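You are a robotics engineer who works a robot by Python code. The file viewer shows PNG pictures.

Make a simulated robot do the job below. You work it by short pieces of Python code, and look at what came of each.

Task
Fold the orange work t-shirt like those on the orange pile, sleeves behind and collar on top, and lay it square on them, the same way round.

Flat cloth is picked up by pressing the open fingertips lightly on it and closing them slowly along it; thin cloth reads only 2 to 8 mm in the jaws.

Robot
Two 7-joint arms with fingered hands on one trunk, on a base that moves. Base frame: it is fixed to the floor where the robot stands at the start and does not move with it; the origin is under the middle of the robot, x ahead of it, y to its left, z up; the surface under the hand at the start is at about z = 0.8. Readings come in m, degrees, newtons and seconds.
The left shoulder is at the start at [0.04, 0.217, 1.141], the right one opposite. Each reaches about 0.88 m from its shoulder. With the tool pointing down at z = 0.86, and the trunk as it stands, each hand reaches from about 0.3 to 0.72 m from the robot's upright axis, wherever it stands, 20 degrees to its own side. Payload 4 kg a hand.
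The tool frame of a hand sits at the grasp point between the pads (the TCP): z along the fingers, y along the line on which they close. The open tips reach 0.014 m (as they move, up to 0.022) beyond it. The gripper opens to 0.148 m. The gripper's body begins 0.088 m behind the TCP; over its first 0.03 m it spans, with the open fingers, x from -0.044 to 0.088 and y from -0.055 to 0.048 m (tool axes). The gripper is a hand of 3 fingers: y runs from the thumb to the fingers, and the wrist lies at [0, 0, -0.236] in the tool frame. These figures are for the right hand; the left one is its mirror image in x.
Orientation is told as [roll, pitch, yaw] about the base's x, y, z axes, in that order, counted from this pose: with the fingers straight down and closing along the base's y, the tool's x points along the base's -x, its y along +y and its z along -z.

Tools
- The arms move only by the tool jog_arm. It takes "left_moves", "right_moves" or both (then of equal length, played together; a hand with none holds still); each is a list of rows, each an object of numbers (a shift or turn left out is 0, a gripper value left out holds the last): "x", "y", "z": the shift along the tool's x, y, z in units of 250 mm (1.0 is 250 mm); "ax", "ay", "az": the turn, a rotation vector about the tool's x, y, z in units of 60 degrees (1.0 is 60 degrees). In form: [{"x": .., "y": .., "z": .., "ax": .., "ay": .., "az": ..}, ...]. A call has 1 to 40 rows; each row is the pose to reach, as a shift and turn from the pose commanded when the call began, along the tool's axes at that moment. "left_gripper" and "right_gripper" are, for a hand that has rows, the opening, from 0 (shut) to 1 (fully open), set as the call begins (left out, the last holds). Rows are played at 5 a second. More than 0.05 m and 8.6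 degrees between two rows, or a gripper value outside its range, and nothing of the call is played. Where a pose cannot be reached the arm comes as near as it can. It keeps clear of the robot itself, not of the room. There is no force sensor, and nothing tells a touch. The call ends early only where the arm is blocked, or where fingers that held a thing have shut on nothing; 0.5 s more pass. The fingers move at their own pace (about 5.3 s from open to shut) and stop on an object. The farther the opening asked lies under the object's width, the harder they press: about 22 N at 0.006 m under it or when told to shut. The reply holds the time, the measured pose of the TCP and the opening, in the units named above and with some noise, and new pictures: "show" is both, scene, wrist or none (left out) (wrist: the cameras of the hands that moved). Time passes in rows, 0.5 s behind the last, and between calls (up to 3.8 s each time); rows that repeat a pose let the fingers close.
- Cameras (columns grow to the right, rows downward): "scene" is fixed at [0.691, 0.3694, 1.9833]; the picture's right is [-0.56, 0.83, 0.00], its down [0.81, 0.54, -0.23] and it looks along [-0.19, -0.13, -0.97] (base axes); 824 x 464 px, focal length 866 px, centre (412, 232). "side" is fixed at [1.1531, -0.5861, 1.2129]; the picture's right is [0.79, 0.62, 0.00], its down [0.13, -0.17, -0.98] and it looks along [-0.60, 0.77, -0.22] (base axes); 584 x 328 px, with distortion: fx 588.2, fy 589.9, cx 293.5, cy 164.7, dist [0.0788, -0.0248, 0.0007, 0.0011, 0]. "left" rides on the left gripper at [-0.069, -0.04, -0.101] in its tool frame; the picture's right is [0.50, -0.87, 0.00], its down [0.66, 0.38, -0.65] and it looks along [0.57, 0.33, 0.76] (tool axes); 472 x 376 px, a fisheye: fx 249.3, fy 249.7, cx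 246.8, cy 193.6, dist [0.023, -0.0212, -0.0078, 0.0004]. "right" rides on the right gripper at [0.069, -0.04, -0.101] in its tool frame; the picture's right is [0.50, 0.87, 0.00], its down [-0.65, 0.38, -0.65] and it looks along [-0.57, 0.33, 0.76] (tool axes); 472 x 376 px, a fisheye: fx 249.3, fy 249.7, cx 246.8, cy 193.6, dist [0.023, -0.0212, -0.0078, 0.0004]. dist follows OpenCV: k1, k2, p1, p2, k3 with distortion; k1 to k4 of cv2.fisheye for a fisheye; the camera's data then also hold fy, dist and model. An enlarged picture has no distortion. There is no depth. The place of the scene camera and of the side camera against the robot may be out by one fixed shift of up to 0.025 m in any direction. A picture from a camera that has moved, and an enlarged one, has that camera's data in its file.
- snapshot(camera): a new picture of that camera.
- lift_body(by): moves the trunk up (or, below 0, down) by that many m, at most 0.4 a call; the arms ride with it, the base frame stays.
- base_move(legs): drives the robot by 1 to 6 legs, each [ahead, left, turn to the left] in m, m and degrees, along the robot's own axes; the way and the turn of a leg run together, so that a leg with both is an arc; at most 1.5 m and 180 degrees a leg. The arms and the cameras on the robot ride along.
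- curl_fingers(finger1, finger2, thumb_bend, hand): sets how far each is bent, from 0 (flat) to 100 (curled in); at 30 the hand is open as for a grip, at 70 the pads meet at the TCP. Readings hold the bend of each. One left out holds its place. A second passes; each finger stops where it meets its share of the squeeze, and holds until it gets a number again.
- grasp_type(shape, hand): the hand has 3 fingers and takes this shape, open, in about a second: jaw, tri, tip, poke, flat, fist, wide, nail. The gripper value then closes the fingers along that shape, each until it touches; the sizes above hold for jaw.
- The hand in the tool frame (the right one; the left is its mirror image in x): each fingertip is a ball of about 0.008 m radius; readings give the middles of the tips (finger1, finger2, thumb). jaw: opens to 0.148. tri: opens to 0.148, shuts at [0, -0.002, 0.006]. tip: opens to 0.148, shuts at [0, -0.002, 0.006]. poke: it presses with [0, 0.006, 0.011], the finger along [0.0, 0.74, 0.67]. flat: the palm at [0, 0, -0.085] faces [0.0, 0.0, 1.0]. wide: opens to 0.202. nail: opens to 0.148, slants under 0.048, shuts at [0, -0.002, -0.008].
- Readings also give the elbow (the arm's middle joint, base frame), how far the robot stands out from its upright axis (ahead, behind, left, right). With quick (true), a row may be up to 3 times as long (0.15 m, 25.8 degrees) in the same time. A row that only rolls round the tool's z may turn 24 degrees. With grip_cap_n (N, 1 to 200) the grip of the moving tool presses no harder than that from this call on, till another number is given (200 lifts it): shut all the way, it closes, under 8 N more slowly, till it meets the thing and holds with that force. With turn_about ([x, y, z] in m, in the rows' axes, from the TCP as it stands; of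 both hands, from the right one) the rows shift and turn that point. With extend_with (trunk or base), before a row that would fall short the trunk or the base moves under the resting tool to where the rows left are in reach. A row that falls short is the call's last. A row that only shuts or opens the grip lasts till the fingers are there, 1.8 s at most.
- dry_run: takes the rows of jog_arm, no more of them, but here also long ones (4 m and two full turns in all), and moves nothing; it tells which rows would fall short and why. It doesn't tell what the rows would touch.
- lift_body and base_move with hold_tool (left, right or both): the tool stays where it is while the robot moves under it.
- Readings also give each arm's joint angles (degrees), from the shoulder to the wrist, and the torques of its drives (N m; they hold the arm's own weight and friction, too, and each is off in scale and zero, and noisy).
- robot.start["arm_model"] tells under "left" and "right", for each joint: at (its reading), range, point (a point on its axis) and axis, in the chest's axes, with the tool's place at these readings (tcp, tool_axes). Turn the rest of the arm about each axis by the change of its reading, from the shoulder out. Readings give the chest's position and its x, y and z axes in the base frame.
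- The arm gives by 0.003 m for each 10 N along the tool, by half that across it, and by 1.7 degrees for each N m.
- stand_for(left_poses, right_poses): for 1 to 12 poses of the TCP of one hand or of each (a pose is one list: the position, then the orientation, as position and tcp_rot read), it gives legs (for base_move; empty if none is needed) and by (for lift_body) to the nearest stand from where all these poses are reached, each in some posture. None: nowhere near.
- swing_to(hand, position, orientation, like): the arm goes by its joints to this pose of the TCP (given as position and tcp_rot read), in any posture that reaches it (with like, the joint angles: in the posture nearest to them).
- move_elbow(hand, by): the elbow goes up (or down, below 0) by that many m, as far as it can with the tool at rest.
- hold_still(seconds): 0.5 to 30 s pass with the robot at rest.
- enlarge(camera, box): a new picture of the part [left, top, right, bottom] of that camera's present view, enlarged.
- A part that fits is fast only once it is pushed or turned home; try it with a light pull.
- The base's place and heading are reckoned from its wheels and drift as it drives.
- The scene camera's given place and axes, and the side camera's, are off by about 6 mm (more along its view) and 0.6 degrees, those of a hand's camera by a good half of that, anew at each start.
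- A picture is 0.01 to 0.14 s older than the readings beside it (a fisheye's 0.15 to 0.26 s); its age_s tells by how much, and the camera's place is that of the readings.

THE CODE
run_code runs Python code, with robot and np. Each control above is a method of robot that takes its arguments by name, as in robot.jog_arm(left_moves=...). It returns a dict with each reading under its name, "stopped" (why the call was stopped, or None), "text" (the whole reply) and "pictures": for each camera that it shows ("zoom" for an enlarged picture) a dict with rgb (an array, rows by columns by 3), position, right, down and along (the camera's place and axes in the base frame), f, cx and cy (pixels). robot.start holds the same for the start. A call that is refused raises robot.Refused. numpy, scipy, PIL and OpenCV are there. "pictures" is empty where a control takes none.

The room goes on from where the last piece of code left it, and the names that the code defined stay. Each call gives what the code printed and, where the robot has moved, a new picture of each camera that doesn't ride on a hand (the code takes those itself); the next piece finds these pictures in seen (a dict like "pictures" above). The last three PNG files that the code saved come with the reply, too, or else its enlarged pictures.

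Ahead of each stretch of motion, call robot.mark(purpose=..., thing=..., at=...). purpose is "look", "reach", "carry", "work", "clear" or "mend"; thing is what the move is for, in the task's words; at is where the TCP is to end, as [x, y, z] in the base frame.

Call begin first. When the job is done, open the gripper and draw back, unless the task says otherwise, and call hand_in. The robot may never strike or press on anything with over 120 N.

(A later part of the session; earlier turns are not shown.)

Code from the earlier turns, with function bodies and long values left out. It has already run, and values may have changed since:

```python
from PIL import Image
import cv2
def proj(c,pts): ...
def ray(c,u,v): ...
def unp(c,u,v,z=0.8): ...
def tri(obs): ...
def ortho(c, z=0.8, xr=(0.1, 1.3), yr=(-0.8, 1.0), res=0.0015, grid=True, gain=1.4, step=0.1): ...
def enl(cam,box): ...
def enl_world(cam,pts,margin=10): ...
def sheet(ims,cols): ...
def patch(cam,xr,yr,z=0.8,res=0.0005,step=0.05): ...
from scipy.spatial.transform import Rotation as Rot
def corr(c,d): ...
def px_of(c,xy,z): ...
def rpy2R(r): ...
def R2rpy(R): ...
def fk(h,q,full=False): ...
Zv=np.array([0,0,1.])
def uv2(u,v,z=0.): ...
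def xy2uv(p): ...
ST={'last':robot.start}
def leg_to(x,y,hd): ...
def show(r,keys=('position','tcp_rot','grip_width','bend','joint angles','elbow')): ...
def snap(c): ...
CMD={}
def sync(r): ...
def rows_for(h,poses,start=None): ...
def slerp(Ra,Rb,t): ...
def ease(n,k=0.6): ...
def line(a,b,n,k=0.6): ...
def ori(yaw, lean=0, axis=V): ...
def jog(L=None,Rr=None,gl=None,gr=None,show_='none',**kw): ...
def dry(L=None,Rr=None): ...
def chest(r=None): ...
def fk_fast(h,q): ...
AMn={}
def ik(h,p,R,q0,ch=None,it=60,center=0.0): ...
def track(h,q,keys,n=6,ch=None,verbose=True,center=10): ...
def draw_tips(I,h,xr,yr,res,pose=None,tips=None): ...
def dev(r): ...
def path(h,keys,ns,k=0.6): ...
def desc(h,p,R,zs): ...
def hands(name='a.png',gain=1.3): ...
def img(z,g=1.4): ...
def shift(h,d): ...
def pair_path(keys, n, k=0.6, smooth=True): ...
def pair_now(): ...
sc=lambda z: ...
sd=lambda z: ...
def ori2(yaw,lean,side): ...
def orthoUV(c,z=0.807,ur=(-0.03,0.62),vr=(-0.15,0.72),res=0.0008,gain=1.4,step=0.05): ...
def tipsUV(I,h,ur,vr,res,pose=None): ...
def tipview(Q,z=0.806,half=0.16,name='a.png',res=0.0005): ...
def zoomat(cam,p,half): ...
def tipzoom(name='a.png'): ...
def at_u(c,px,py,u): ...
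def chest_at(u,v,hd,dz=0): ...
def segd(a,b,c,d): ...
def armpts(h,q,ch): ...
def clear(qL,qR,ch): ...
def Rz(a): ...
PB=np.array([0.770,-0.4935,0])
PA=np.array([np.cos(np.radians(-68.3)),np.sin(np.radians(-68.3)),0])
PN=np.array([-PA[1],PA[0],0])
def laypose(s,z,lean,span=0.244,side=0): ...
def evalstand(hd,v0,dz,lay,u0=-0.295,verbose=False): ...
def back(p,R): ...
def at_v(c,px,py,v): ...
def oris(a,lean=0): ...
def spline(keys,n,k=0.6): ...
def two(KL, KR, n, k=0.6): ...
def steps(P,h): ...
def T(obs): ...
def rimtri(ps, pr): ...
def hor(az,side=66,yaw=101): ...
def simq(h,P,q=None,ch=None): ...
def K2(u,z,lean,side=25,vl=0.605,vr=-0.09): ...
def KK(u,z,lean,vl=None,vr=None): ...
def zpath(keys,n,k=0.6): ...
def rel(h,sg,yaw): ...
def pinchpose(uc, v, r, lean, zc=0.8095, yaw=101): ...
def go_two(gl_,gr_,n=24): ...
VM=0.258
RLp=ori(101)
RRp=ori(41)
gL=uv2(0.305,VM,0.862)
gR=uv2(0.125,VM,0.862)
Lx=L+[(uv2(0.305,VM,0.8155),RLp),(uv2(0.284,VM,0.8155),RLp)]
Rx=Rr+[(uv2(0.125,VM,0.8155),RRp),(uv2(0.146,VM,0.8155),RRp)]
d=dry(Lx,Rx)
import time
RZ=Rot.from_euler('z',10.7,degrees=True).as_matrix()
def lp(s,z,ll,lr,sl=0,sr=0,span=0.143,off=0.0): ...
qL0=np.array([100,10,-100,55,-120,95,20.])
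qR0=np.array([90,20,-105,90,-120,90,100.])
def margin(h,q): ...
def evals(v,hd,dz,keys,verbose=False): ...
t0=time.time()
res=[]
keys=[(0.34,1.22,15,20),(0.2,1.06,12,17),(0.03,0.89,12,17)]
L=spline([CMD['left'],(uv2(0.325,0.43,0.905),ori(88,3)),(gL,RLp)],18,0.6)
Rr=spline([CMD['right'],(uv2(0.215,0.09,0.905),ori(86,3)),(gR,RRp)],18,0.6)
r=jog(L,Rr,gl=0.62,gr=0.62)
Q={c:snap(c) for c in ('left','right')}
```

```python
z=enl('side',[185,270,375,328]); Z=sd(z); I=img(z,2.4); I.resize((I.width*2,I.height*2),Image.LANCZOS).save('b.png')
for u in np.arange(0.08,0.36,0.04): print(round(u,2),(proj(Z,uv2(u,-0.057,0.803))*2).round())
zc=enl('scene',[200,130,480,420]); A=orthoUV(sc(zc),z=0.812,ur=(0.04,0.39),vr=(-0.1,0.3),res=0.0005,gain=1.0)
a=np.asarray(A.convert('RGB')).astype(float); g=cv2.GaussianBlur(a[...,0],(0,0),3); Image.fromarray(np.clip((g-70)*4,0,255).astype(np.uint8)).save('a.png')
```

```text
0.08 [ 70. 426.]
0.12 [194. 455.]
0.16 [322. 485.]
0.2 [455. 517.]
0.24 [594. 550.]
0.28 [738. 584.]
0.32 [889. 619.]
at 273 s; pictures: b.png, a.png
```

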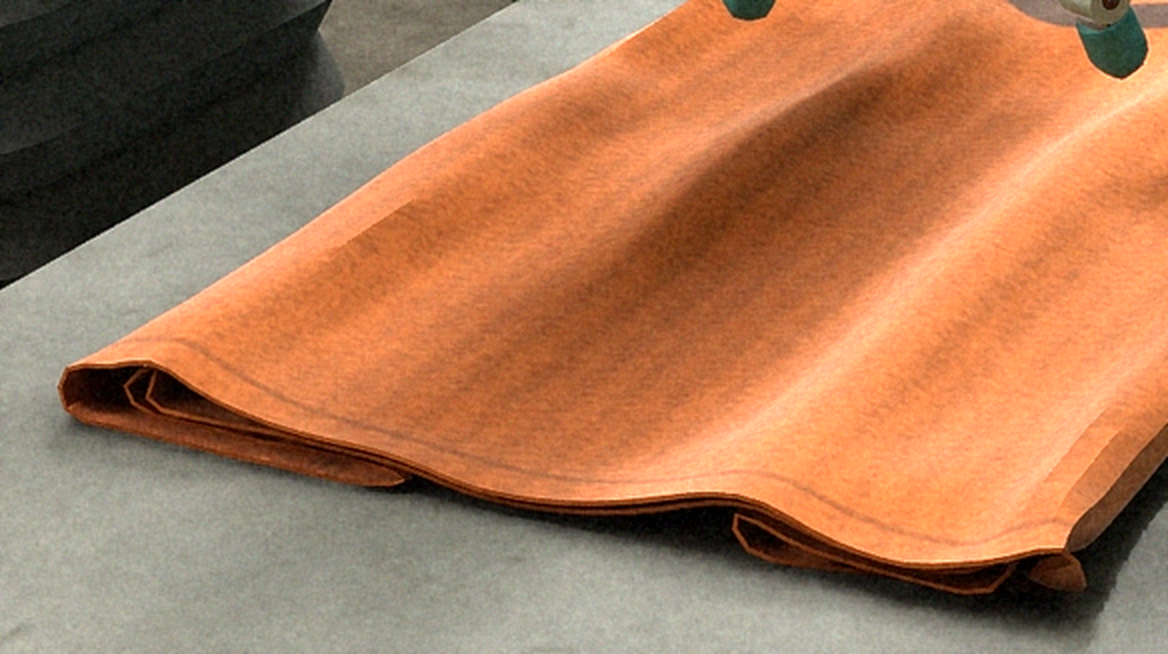

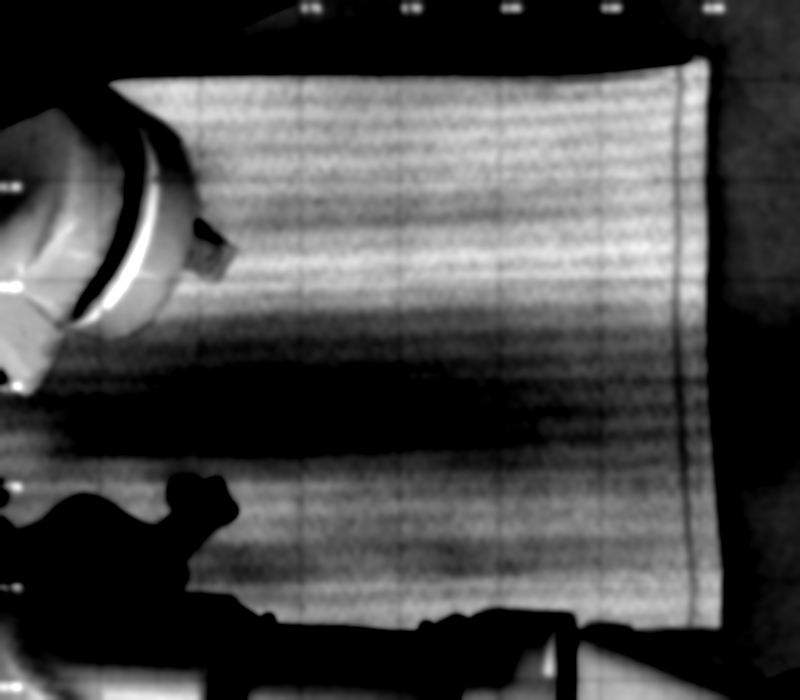

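```python
r=robot.curl_fingers(thumb_bend=26,hand='left'); ST['last']=r
print(r['clock'],r['left_bend'],r['left_fingertips'],r['stopped'])
r=robot.curl_fingers(finger1=26,hand='right'); ST['last']=r
print(r['clock'],r['left_bend'],r['left_fingertips'],r['right_bend'],r['right_fingertips'],r['stopped'])
print(r['text'][:400])
```

```text
274.0 [46.0, 46.0, 35.0] [[-0.0461, 0.0274, 0.0066], [0.0462, 0.0259, 0.0065], [-0.001, -0.0768, 0.0073]] None
275.5 [46.0, 46.0, 32.0] [[-0.0461, 0.0274, 0.0066], [0.0462, 0.0259, 0.0065], [-0.0002, -0.0875, 0.0035]] [30.0, 45.0, 43.0] [[0.071, 0.0404, 0.0046], [-0.0476, 0.026, 0.0059], [-0.0003, -0.0534, 0.0053]] None
clock: 275.5
left_position: [0.6055, 0.3797, 0.8622]
left_tcp_rot: [-0.3, 0.1, 101.1]
left_grip_width: 0.1088
left_shape: fingers
left_bend: [46.0, 46.0, 32.0]
left_fingertips: [[-0.0461, 0.0274, 0.0066], [0.0462, 0.0259, 0.0065], [-0.0002, -0.0875, 0.0035]]
left_joint angles: [79.2, -0.9, -99.4, 46.0, -118.4, 90.1, 21.7]
left_joint torques: [21.87, -0.8, 5.32, 0.08, -0.07, 0.01, 0.04]
left_elbow:
at 275 s; pictures: scene, side
```

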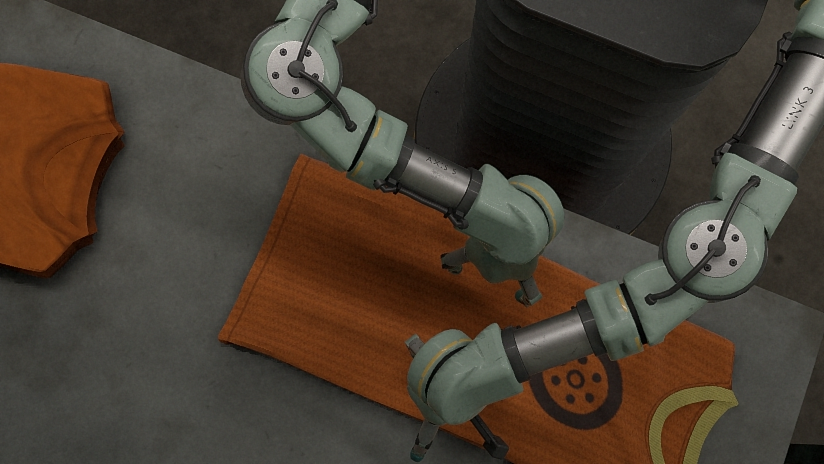

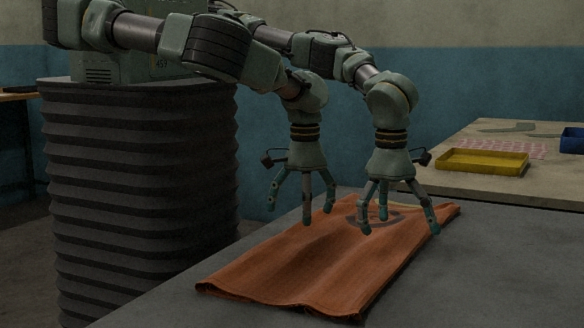

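```python
zs_=[0.853,0.841,0.830,0.822,0.818,0.8155]
L=desc('left',uv2(0.309,VM,0),RLp,zs_); Rr=desc('right',uv2(0.122,VM,0),RRp,zs_)
r=jog(L,Rr); dev(r); print(r['left_shape'],r['right_shape'],r['chest position'])
img(enl('side',[240,190,450,310]),2.2).resize((1168,654),Image.LANCZOS).save('a.png')
```

```text
left dev mm [ 0.1 -1.5  3.2] rot [-0.1, 0.1, 101.1] w 0.11 bend [45.0, 45.0, 31.0] tq [18.72, -1.45, 3.51, -0.13, -0.03, -0.04, 0.05] tips [[-0.0461, 0.0274, 0.0066], [0.0462, 0.0259, 0.0065], [-0.0002, -0.0897, 0.0037]]
right dev mm [ 0.5 -0.3  2.5] rot [0.0, -0.4, 40.9] w 0.1076 bend [26.0, 45.0, 42.0] tq [15.8, 0.2, 2.08, 0.68, 0.16, -0.25, -0.01] tips [[0.0749, 0.043, 0.0043], [-0.0476, 0.026, 0.0059], [0.0002, -0.0539, 0.0056]]
fingers fingers [0.0146, 0.2653, 1.2412]
at 277 s; pictures: scene, side, a.png
```

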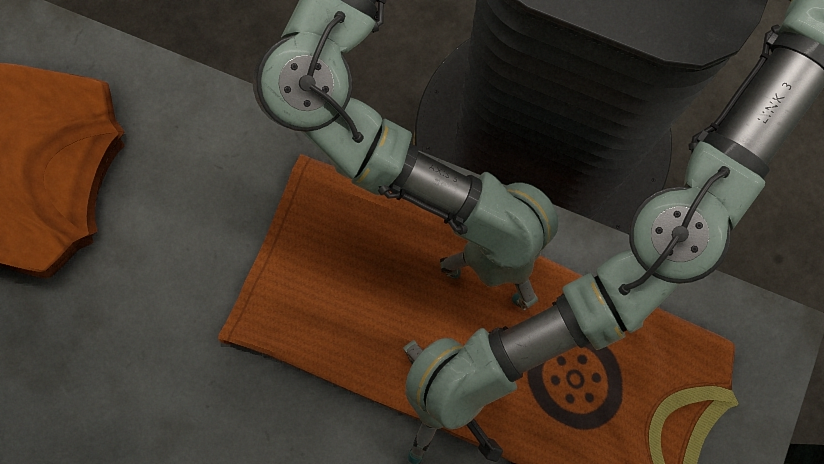

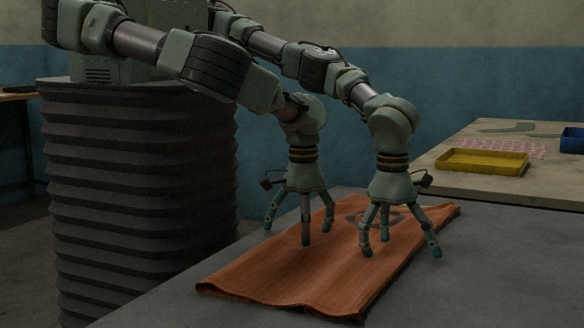

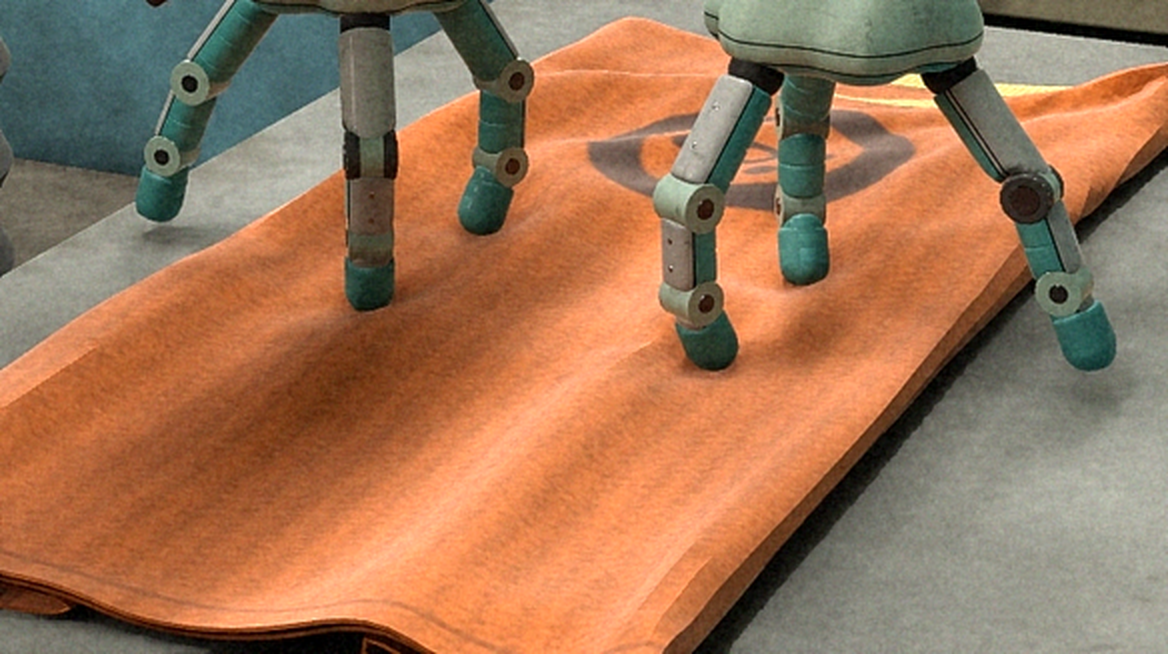

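```python
robot.mark(purpose='work',thing='t-shirt: pinch the middle line for the half fold',at=list(uv2(0.295,VM,0.8155)))
r=robot.curl_fingers(finger1=56,finger2=56,hand='left')
r=robot.curl_fingers(finger2=56,thumb_bend=56,hand='right')
L=line(CMD['left'],(uv2(0.302,VM,0.8158),RLp),2,0); Rr=line(CMD['right'],(uv2(0.129,VM,0.8155),RRp),2,0)
r=jog(L,Rr); dev(r)
img(enl('side',[240,190,450,310]),2.2).resize((1168,654),Image.LANCZOS).save('a.png')
```

```text
left dev mm [ 0.4 -1.5  2.7] rot [-0.2, 0.1, 101.0] w 0.0967 bend [56.0, 56.0, 31.0] tq [19.3, -0.71, 3.64, 0.29, -0.01, 0.07, 0.11] tips [[-0.0288, 0.0162, 0.0042], [0.0302, 0.017, 0.0051], [0.0002, -0.0924, 0.002]]
right dev mm [0.  0.4 2.4] rot [0.1, -0.4, 41.0] w 0.0924 bend [26.0, 56.0, 56.0] tq [17.03, -0.32, 2.0, -0.47, -0.02, 0.02, -0.05] tips [[0.0749, 0.043, 0.0043], [-0.0288, 0.0176, 0.0058], [0.0001, -0.0325, 0.0043]]
at 281 s; pictures: scene, side, a.png
```

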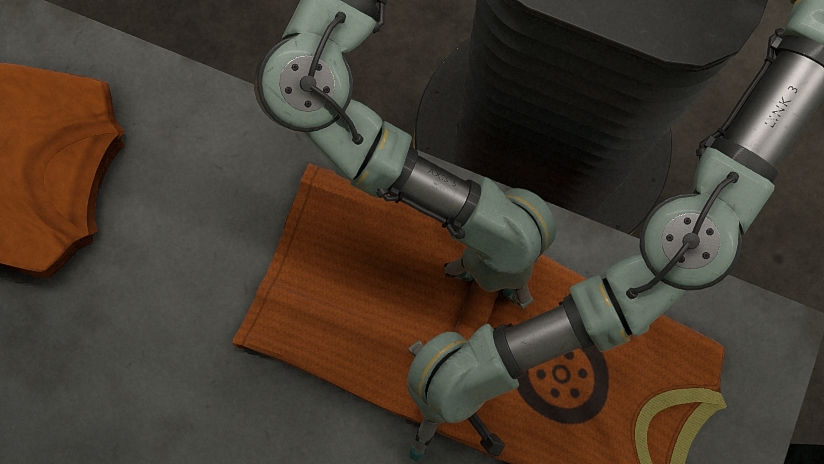

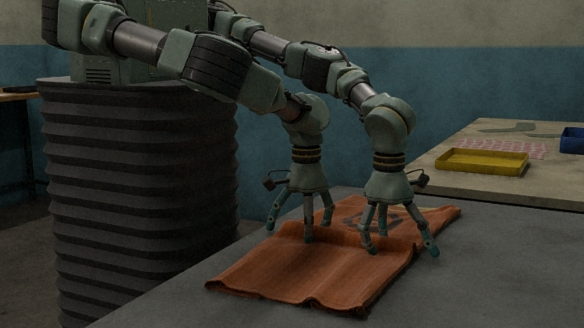

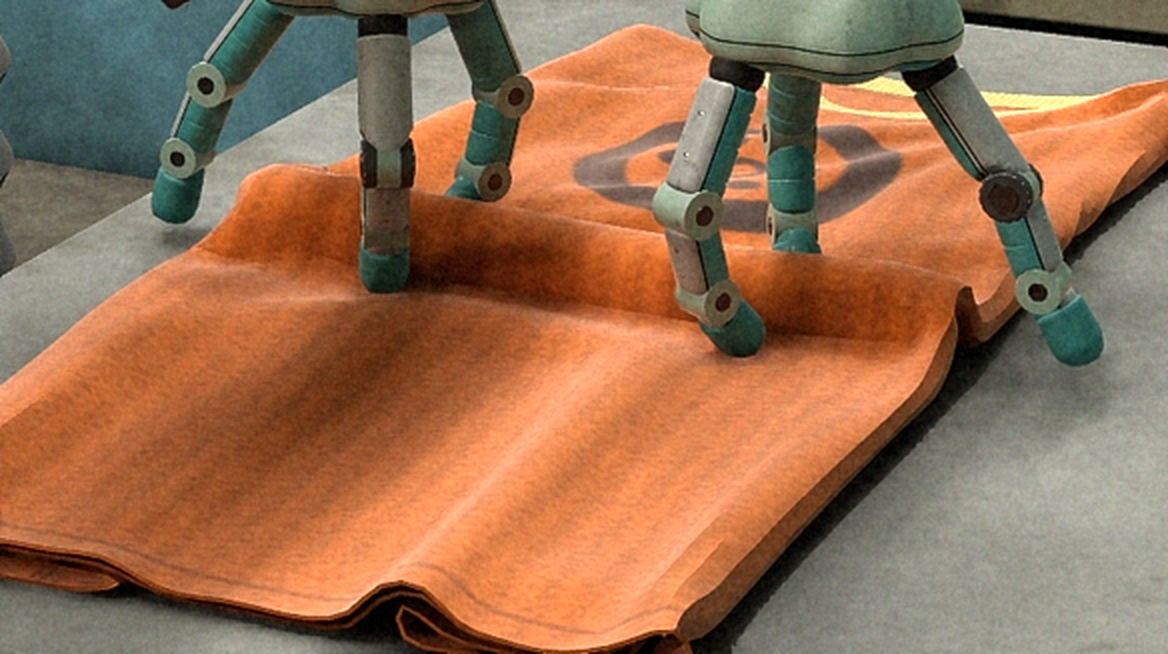

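```python
r=robot.curl_fingers(finger2=73,thumb_bend=73,hand='right')
r=robot.curl_fingers(finger1=73,finger2=73,hand='left')
L=line(CMD['left'],(uv2(0.295,VM,0.8162),RLp),3,0)+[(uv2(0.295,VM,0.8162),RLp)]*2; Rr=line(CMD['right'],(uv2(0.136,VM,0.816),RRp),3,0)+[(uv2(0.136,VM,0.816),RRp)]*2
r=jog(L,Rr); dev(r)
img(enl('side',[240,190,450,310]),2.2).resize((1168,654),Image.LANCZOS).save('a.png')
sheet([img(enl(h,[165,90,325,250]),1.7).resize((700,700),Image.LANCZOS) for h in ('left','right')],2).save('b.png')
```

```text
left dev mm [-0.  -2.3  2.9] rot [-0.1, 0.2, 101.1] w 0.0796 bend [69.0, 68.0, 31.0] tq [19.74, 0.48, 3.95, 0.14, -0.45, -0.24, 0.1] tips [[-0.0095, 0.0026, 0.0055], [0.0124, 0.0038, 0.0062], [0.0002, -0.0924, 0.002]]
right dev mm [0.9 0.9 3. ] rot [0.2, -0.4, 41.0] w 0.076 bend [26.0, 66.0, 70.0] tq [15.26, -0.1, 1.76, -0.11, 0.32, 0.04, -0.06] tips [[0.0749, 0.043, 0.0043], [-0.0117, 0.0092, 0.0073], [0.0004, -0.0079, 0.006]]
at 285 s; pictures: scene, side, a.png, b.png
```

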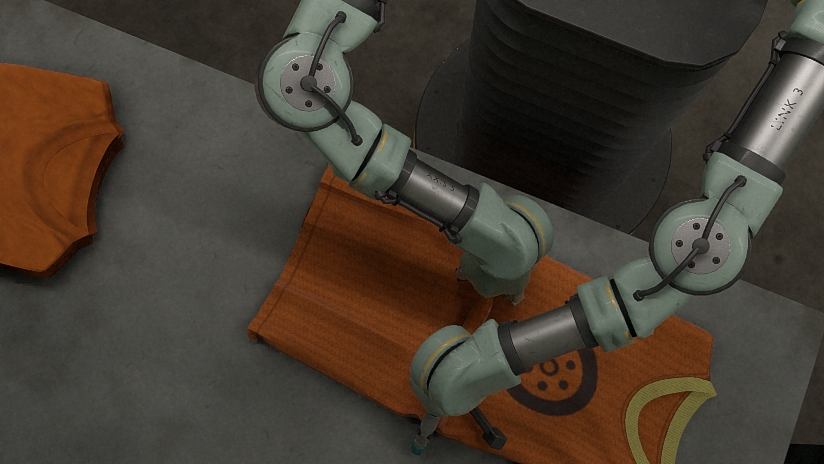

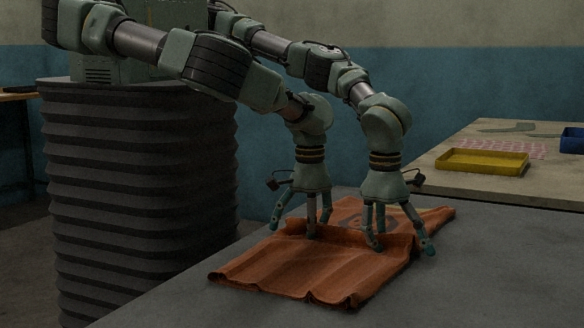

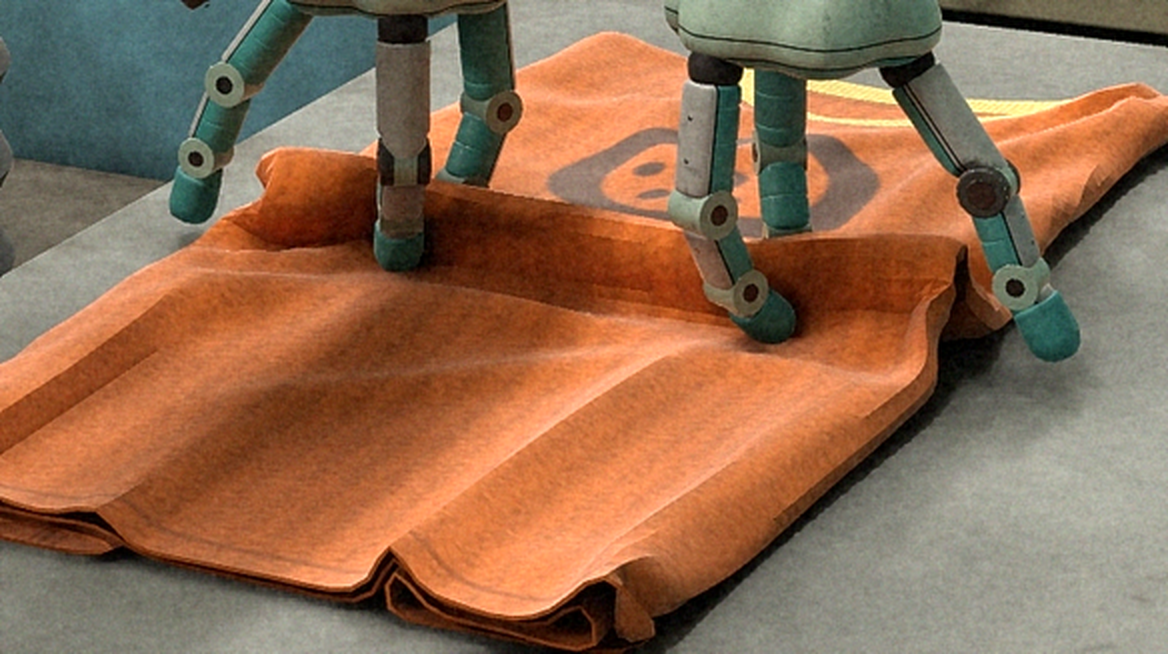

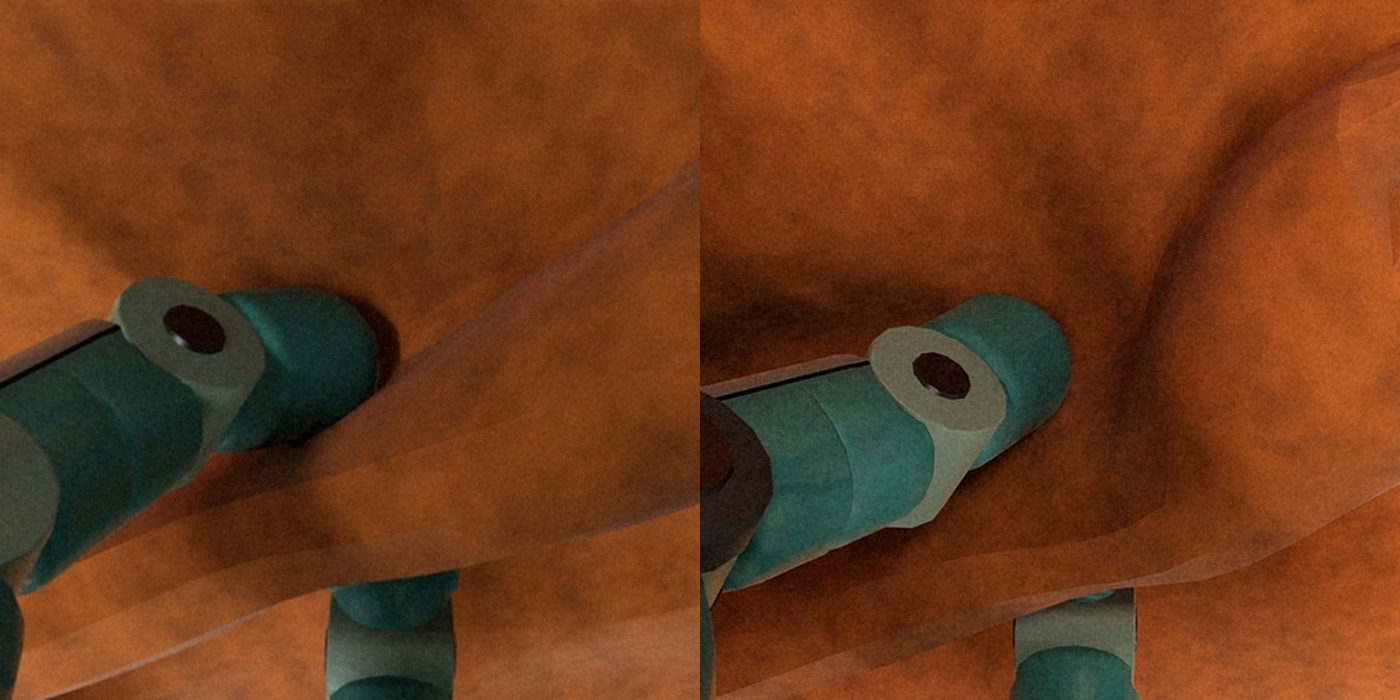

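```python
robot.mark(purpose='work',thing='t-shirt: lift the middle line so it folds in half',at=list(uv2(0.295,VM,1.20)))
L=line(CMD['left'],(uv2(0.2955,VM,0.95),ori(101,3)),9,0.6); Rr=line(CMD['right'],(uv2(0.136,VM,0.95),ori(41,5)),9,0.6)
d=dry(L,Rr); print(d['text'][:60])
if 'would fall short' not in d['text']:
    r=jog(L,Rr); dev(r)
    img(enl('side',[220,130,480,310]),2.2).resize((1168,654),Image.LANCZOS).save('a.png')
    Q=hands('b.png',1.5)
```

```text
every row is in reach
left fingertips at the last pose, as n
left dev mm [-0.8 -1.2  0.4] rot [-3.0, -0.1, 101.0] w 0.0796 bend [69.0, 68.0, 31.0] tq [22.43, 0.53, 6.39, -0.82, -0.2, -0.06, 0.03] tips [[-0.0095, 0.0026, 0.0055], [0.0102, 0.004, 0.0059], [0.0002, -0.0924, 0.002]]
right dev mm [ 0.4 -0.1 -0.3] rot [-2.5, -4.1, 41.1] w 0.076 bend [26.0, 66.0, 70.0] tq [19.54, 1.27, 4.34, 0.44, 0.38, 0.17, -0.04] tips [[0.0749, 0.043, 0.0043], [-0.0117, 0.0092, 0.0073], [0.0004, -0.0079, 0.006]]
at 287 s; pictures: scene, side, a.png, b.png
```

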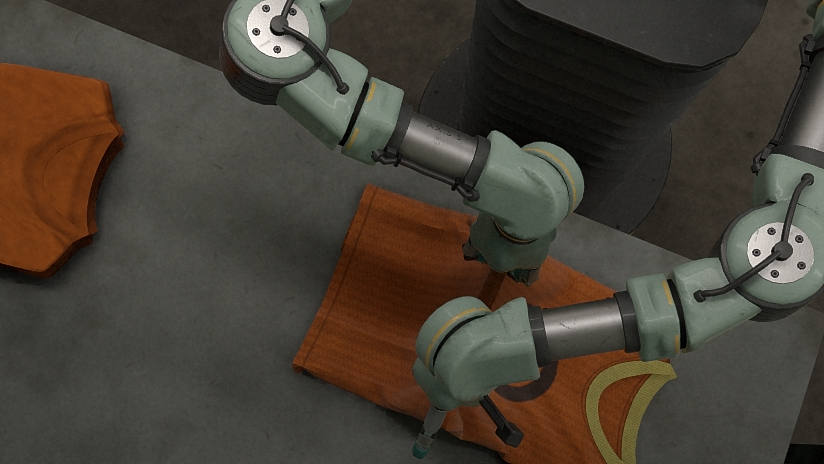

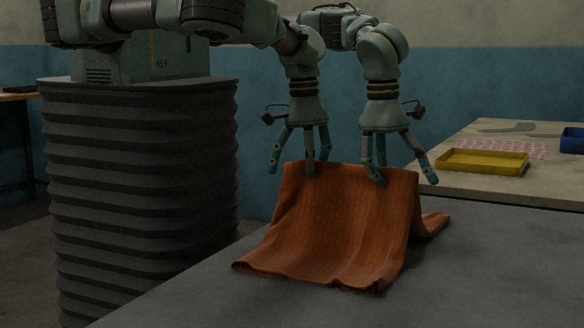

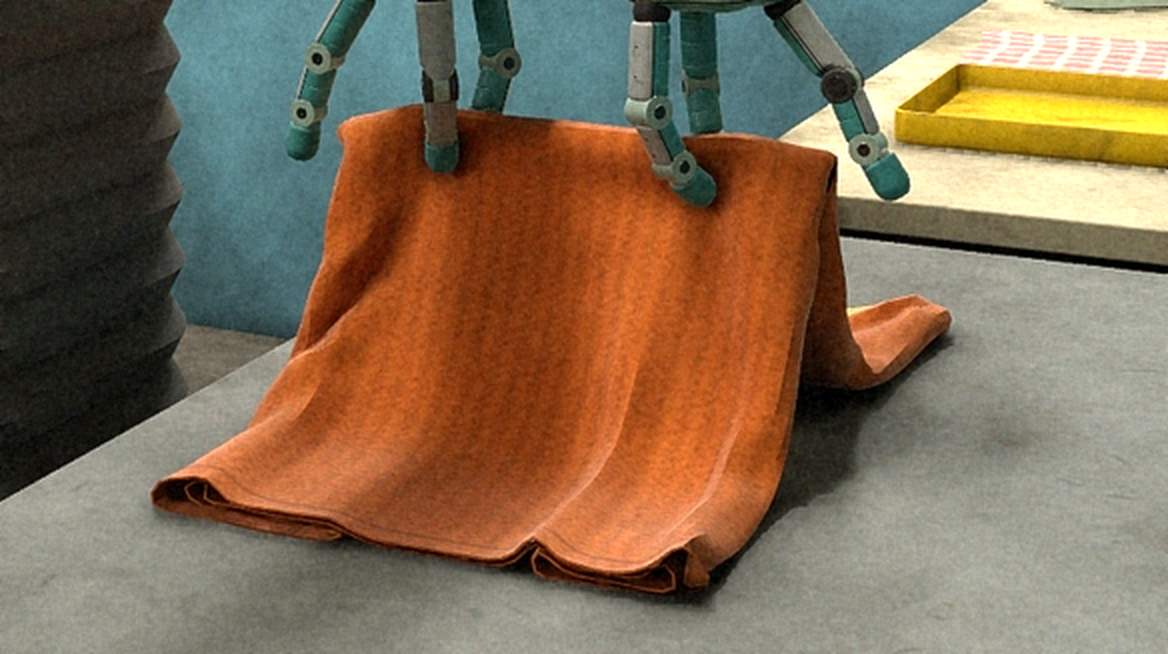

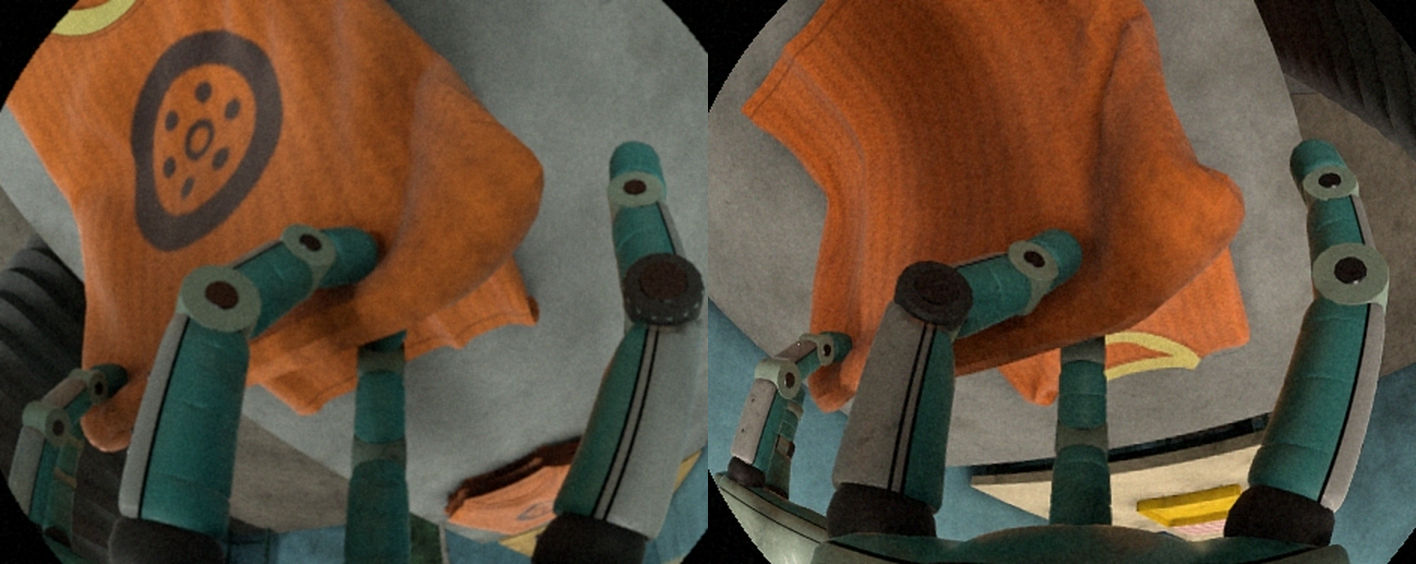

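```python
L=line(CMD['left'],(uv2(0.2955,VM,1.205),ori(101,13)),14,0.7); Rr=line(CMD['right'],(uv2(0.1365,VM,1.205),ori(41,16)),14,0.7)
d=dry(L,Rr); print(d['text'][:300])
if 'would fall short' not in d['text']:
    r=jog(L,Rr); dev(r); show(r)
```

```text
every row is in reach
left fingertips at the last pose, as now bent (base frame): [[0.592, 0.388, 1.2], [0.595, 0.367, 1.199], [0.684, 0.395, 1.224]]
right fingertips at the last pose, as now bent (base frame): [[0.359, 0.332, 1.176], [0.445, 0.363, 1.199], [0.446, 0.342, 1.2]]
left dev mm [-0.8 -0.8  0. ] rot [-12.7, 0.0, 101.0] w 0.0796 bend [69.0, 68.0, 31.0] tq [20.39, 1.29, 5.96, -2.31, -0.37, -0.27, 0.11] tips [[-0.0095, 0.0026, 0.0055], [0.0102, 0.004, 0.0059], [0.0002, -0.0924, 0.002]]
right dev mm [ 0.4  0.1 -0.4] rot [-8.4, -13.7, 42.0] w 0.076 bend [26.0, 66.0, 70.0] tq [17.33, 2.91, 3.74, -3.24, -0.08, -0.04, 0.03] tips [[0.0749, 0.043, 0.0043], [-0.0117, 0.0092, 0.0073], [0.0004, -0.0079, 0.006]]
stopped None clock 290.7 base [0.0119, 0.2657, 11.1] chest [0.0156, 0.2657, 1.2411]
left position=[0.5954, 0.3779, 1.205] tcp_rot=[-12.7, 0.0, 101.0] grip_width=0.0796 bend=[69.0, 68.0, 31.0] joint angles=[114.1, 5.7, -95.5, 64.9, -114.0, 110.8, 22.9] elbow=[0.34, 0.5551, 1.388]
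right position=[0.4405, 0.3485, 1.2046] tcp_rot=[-8.4, -13.7, 42.0] grip_width=0.076 bend=[26.0, 66.0, 70.0] joint angles=[122.1, 14.1, -92.2, 106.7, -108.3, 105.9, 118.3] elbow=[0.405, 0.059, 1.431]
at 291 s; pictures: scene, side
```

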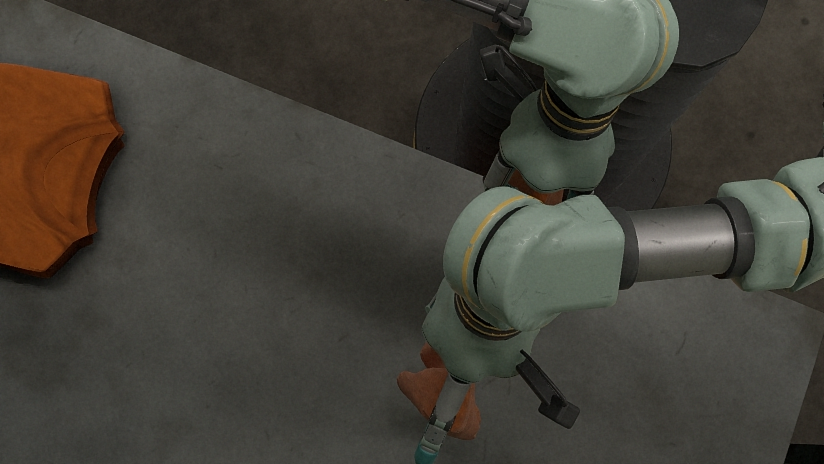

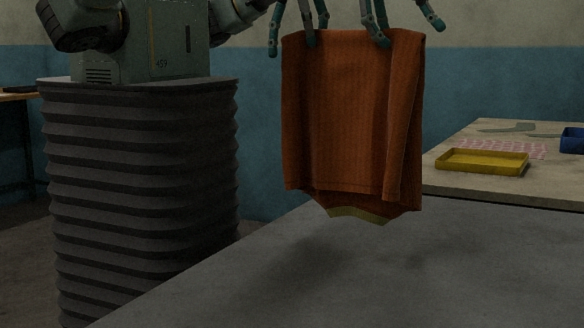

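```python
zs=enl('side',[230,0,490,260]); img(zs,2.2).resize((1168,654),Image.LANCZOS).save('a.png')
Q=hands('b.png',1.5)
S=sd(snap('side')); img(snap('side'),2.0).resize((1168,656),Image.LANCZOS).save('c.png')
```

```text
at 292 s; pictures: a.png, b.png, c.png
```

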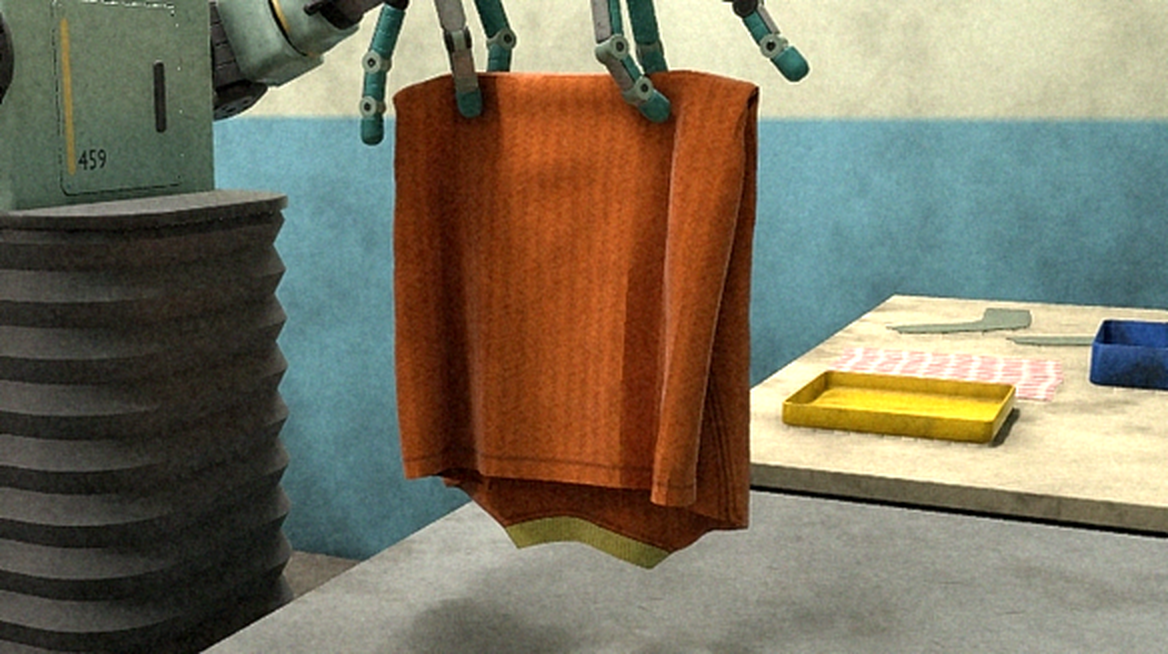

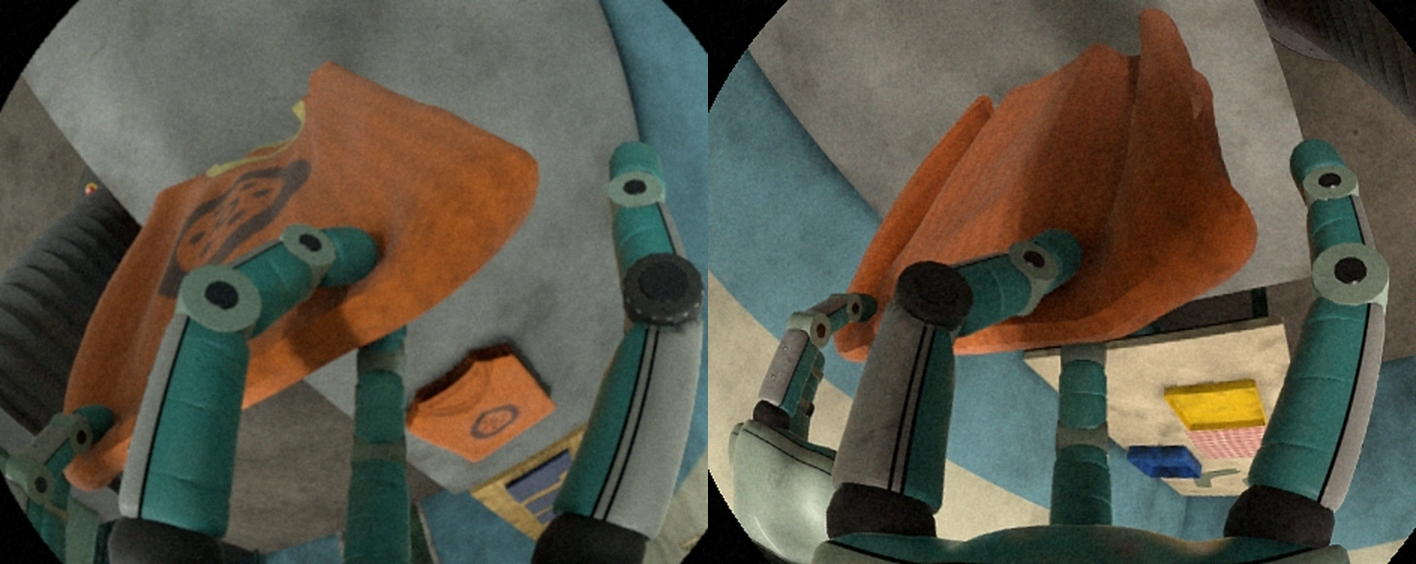

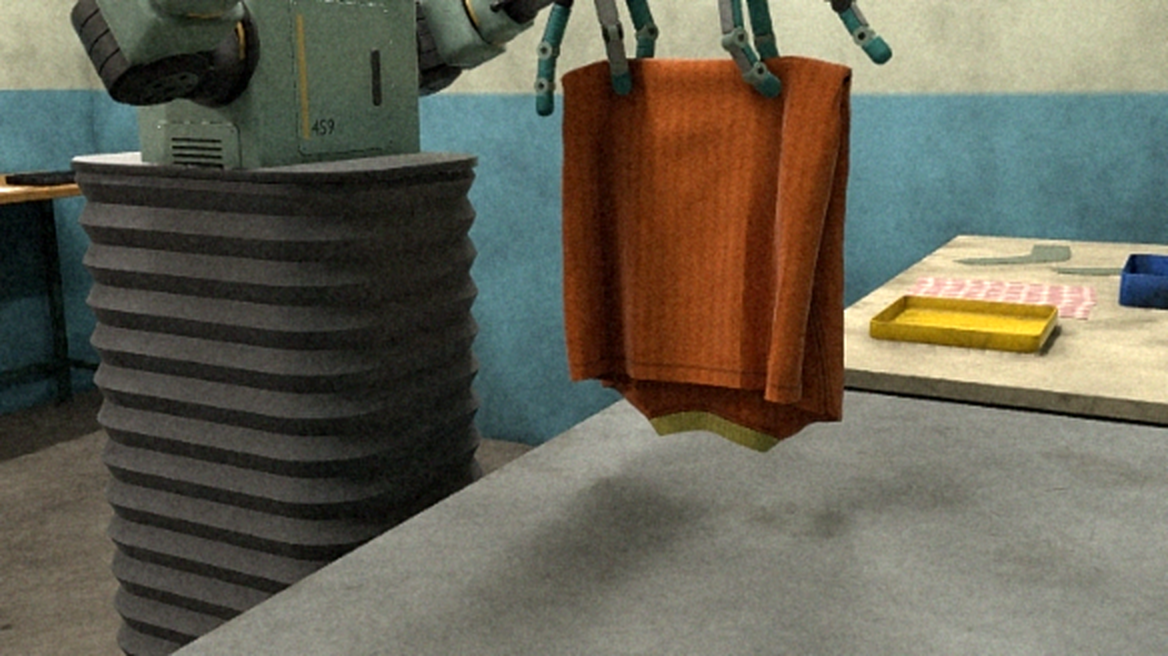

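```python
Ql,Qr=Q['left'],Q['right']
def TT(n,obs):
    p,e=tri(obs); print(n,np.r_[xy2uv(p),p[2]].round(3),np.round(e,4)); return p
TT('far shoulder',[(S,841/2,419/2),(Ql,325/1.5,63/1.5)])
TT('near shoulder',[(S,604/2,386/2),(Ql,160/1.5,188/1.5)])
TT('far collar tip',[(S,766/2,451/2),(Ql,298/1.5,101/1.5)])
TT('near collar tip',[(S,660/2,436/2),(Ql,207/1.5,172/1.5)])
TT('near hem corner',[(S,574/2,381/2),(Qr,(1155-708)/1.5,10/1.5)])
TT('far hem corner',[(S,783/2,403/2),(Qr,(985-708)/1.5,98/1.5)])
TT('hem near-mid',[(S,632/2,378/2),(Qr,(1100-708)/1.5,46/1.5)])
TT('hem far-mid',[(S,745/2,388/2),(Qr,(1010-708)/1.5,92/1.5)])
print('ridge',at_v(S,563/2,75/2,VM),at_v(S,700/2,59/2,VM),at_v(S,850/2,68/2,VM))
sheet([img(enl('left',[80,20,260,200]),1.6).resize((700,700),Image.LANCZOS),img(enl('right',[160,0,360,200]),1.8).resize((700,700),Image.LANCZOS)],2).save('a.png')
img(enl('side',[275,160,435,240]),2.6).resize((1168,654),Image.LANCZOS).save('b.png')
```

```text
far shoulder [0.345 0.313 0.881] [0.0034 0.0034]
near shoulder [0.096 0.31  0.882] [0.0061 0.0061]
far collar tip [0.287 0.288 0.846] [0.0054 0.0054]
near collar tip [0.158 0.288 0.847] [0.0082 0.0082]
near hem corner [0.108 0.209 0.916] [0.0001 0.0001]
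far hem corner [0.319 0.208 0.918] [0.0041 0.0041]
hem near-mid [0.169 0.218 0.924] [0.0013 0.0013]
hem far-mid [0.281 0.217 0.927] [0.0023 0.0023]
ridge [0.072 0.258 1.211] [0.217 0.258 1.224] [0.357 0.258 1.215]
at 292 s; pictures: a.png, b.png
```

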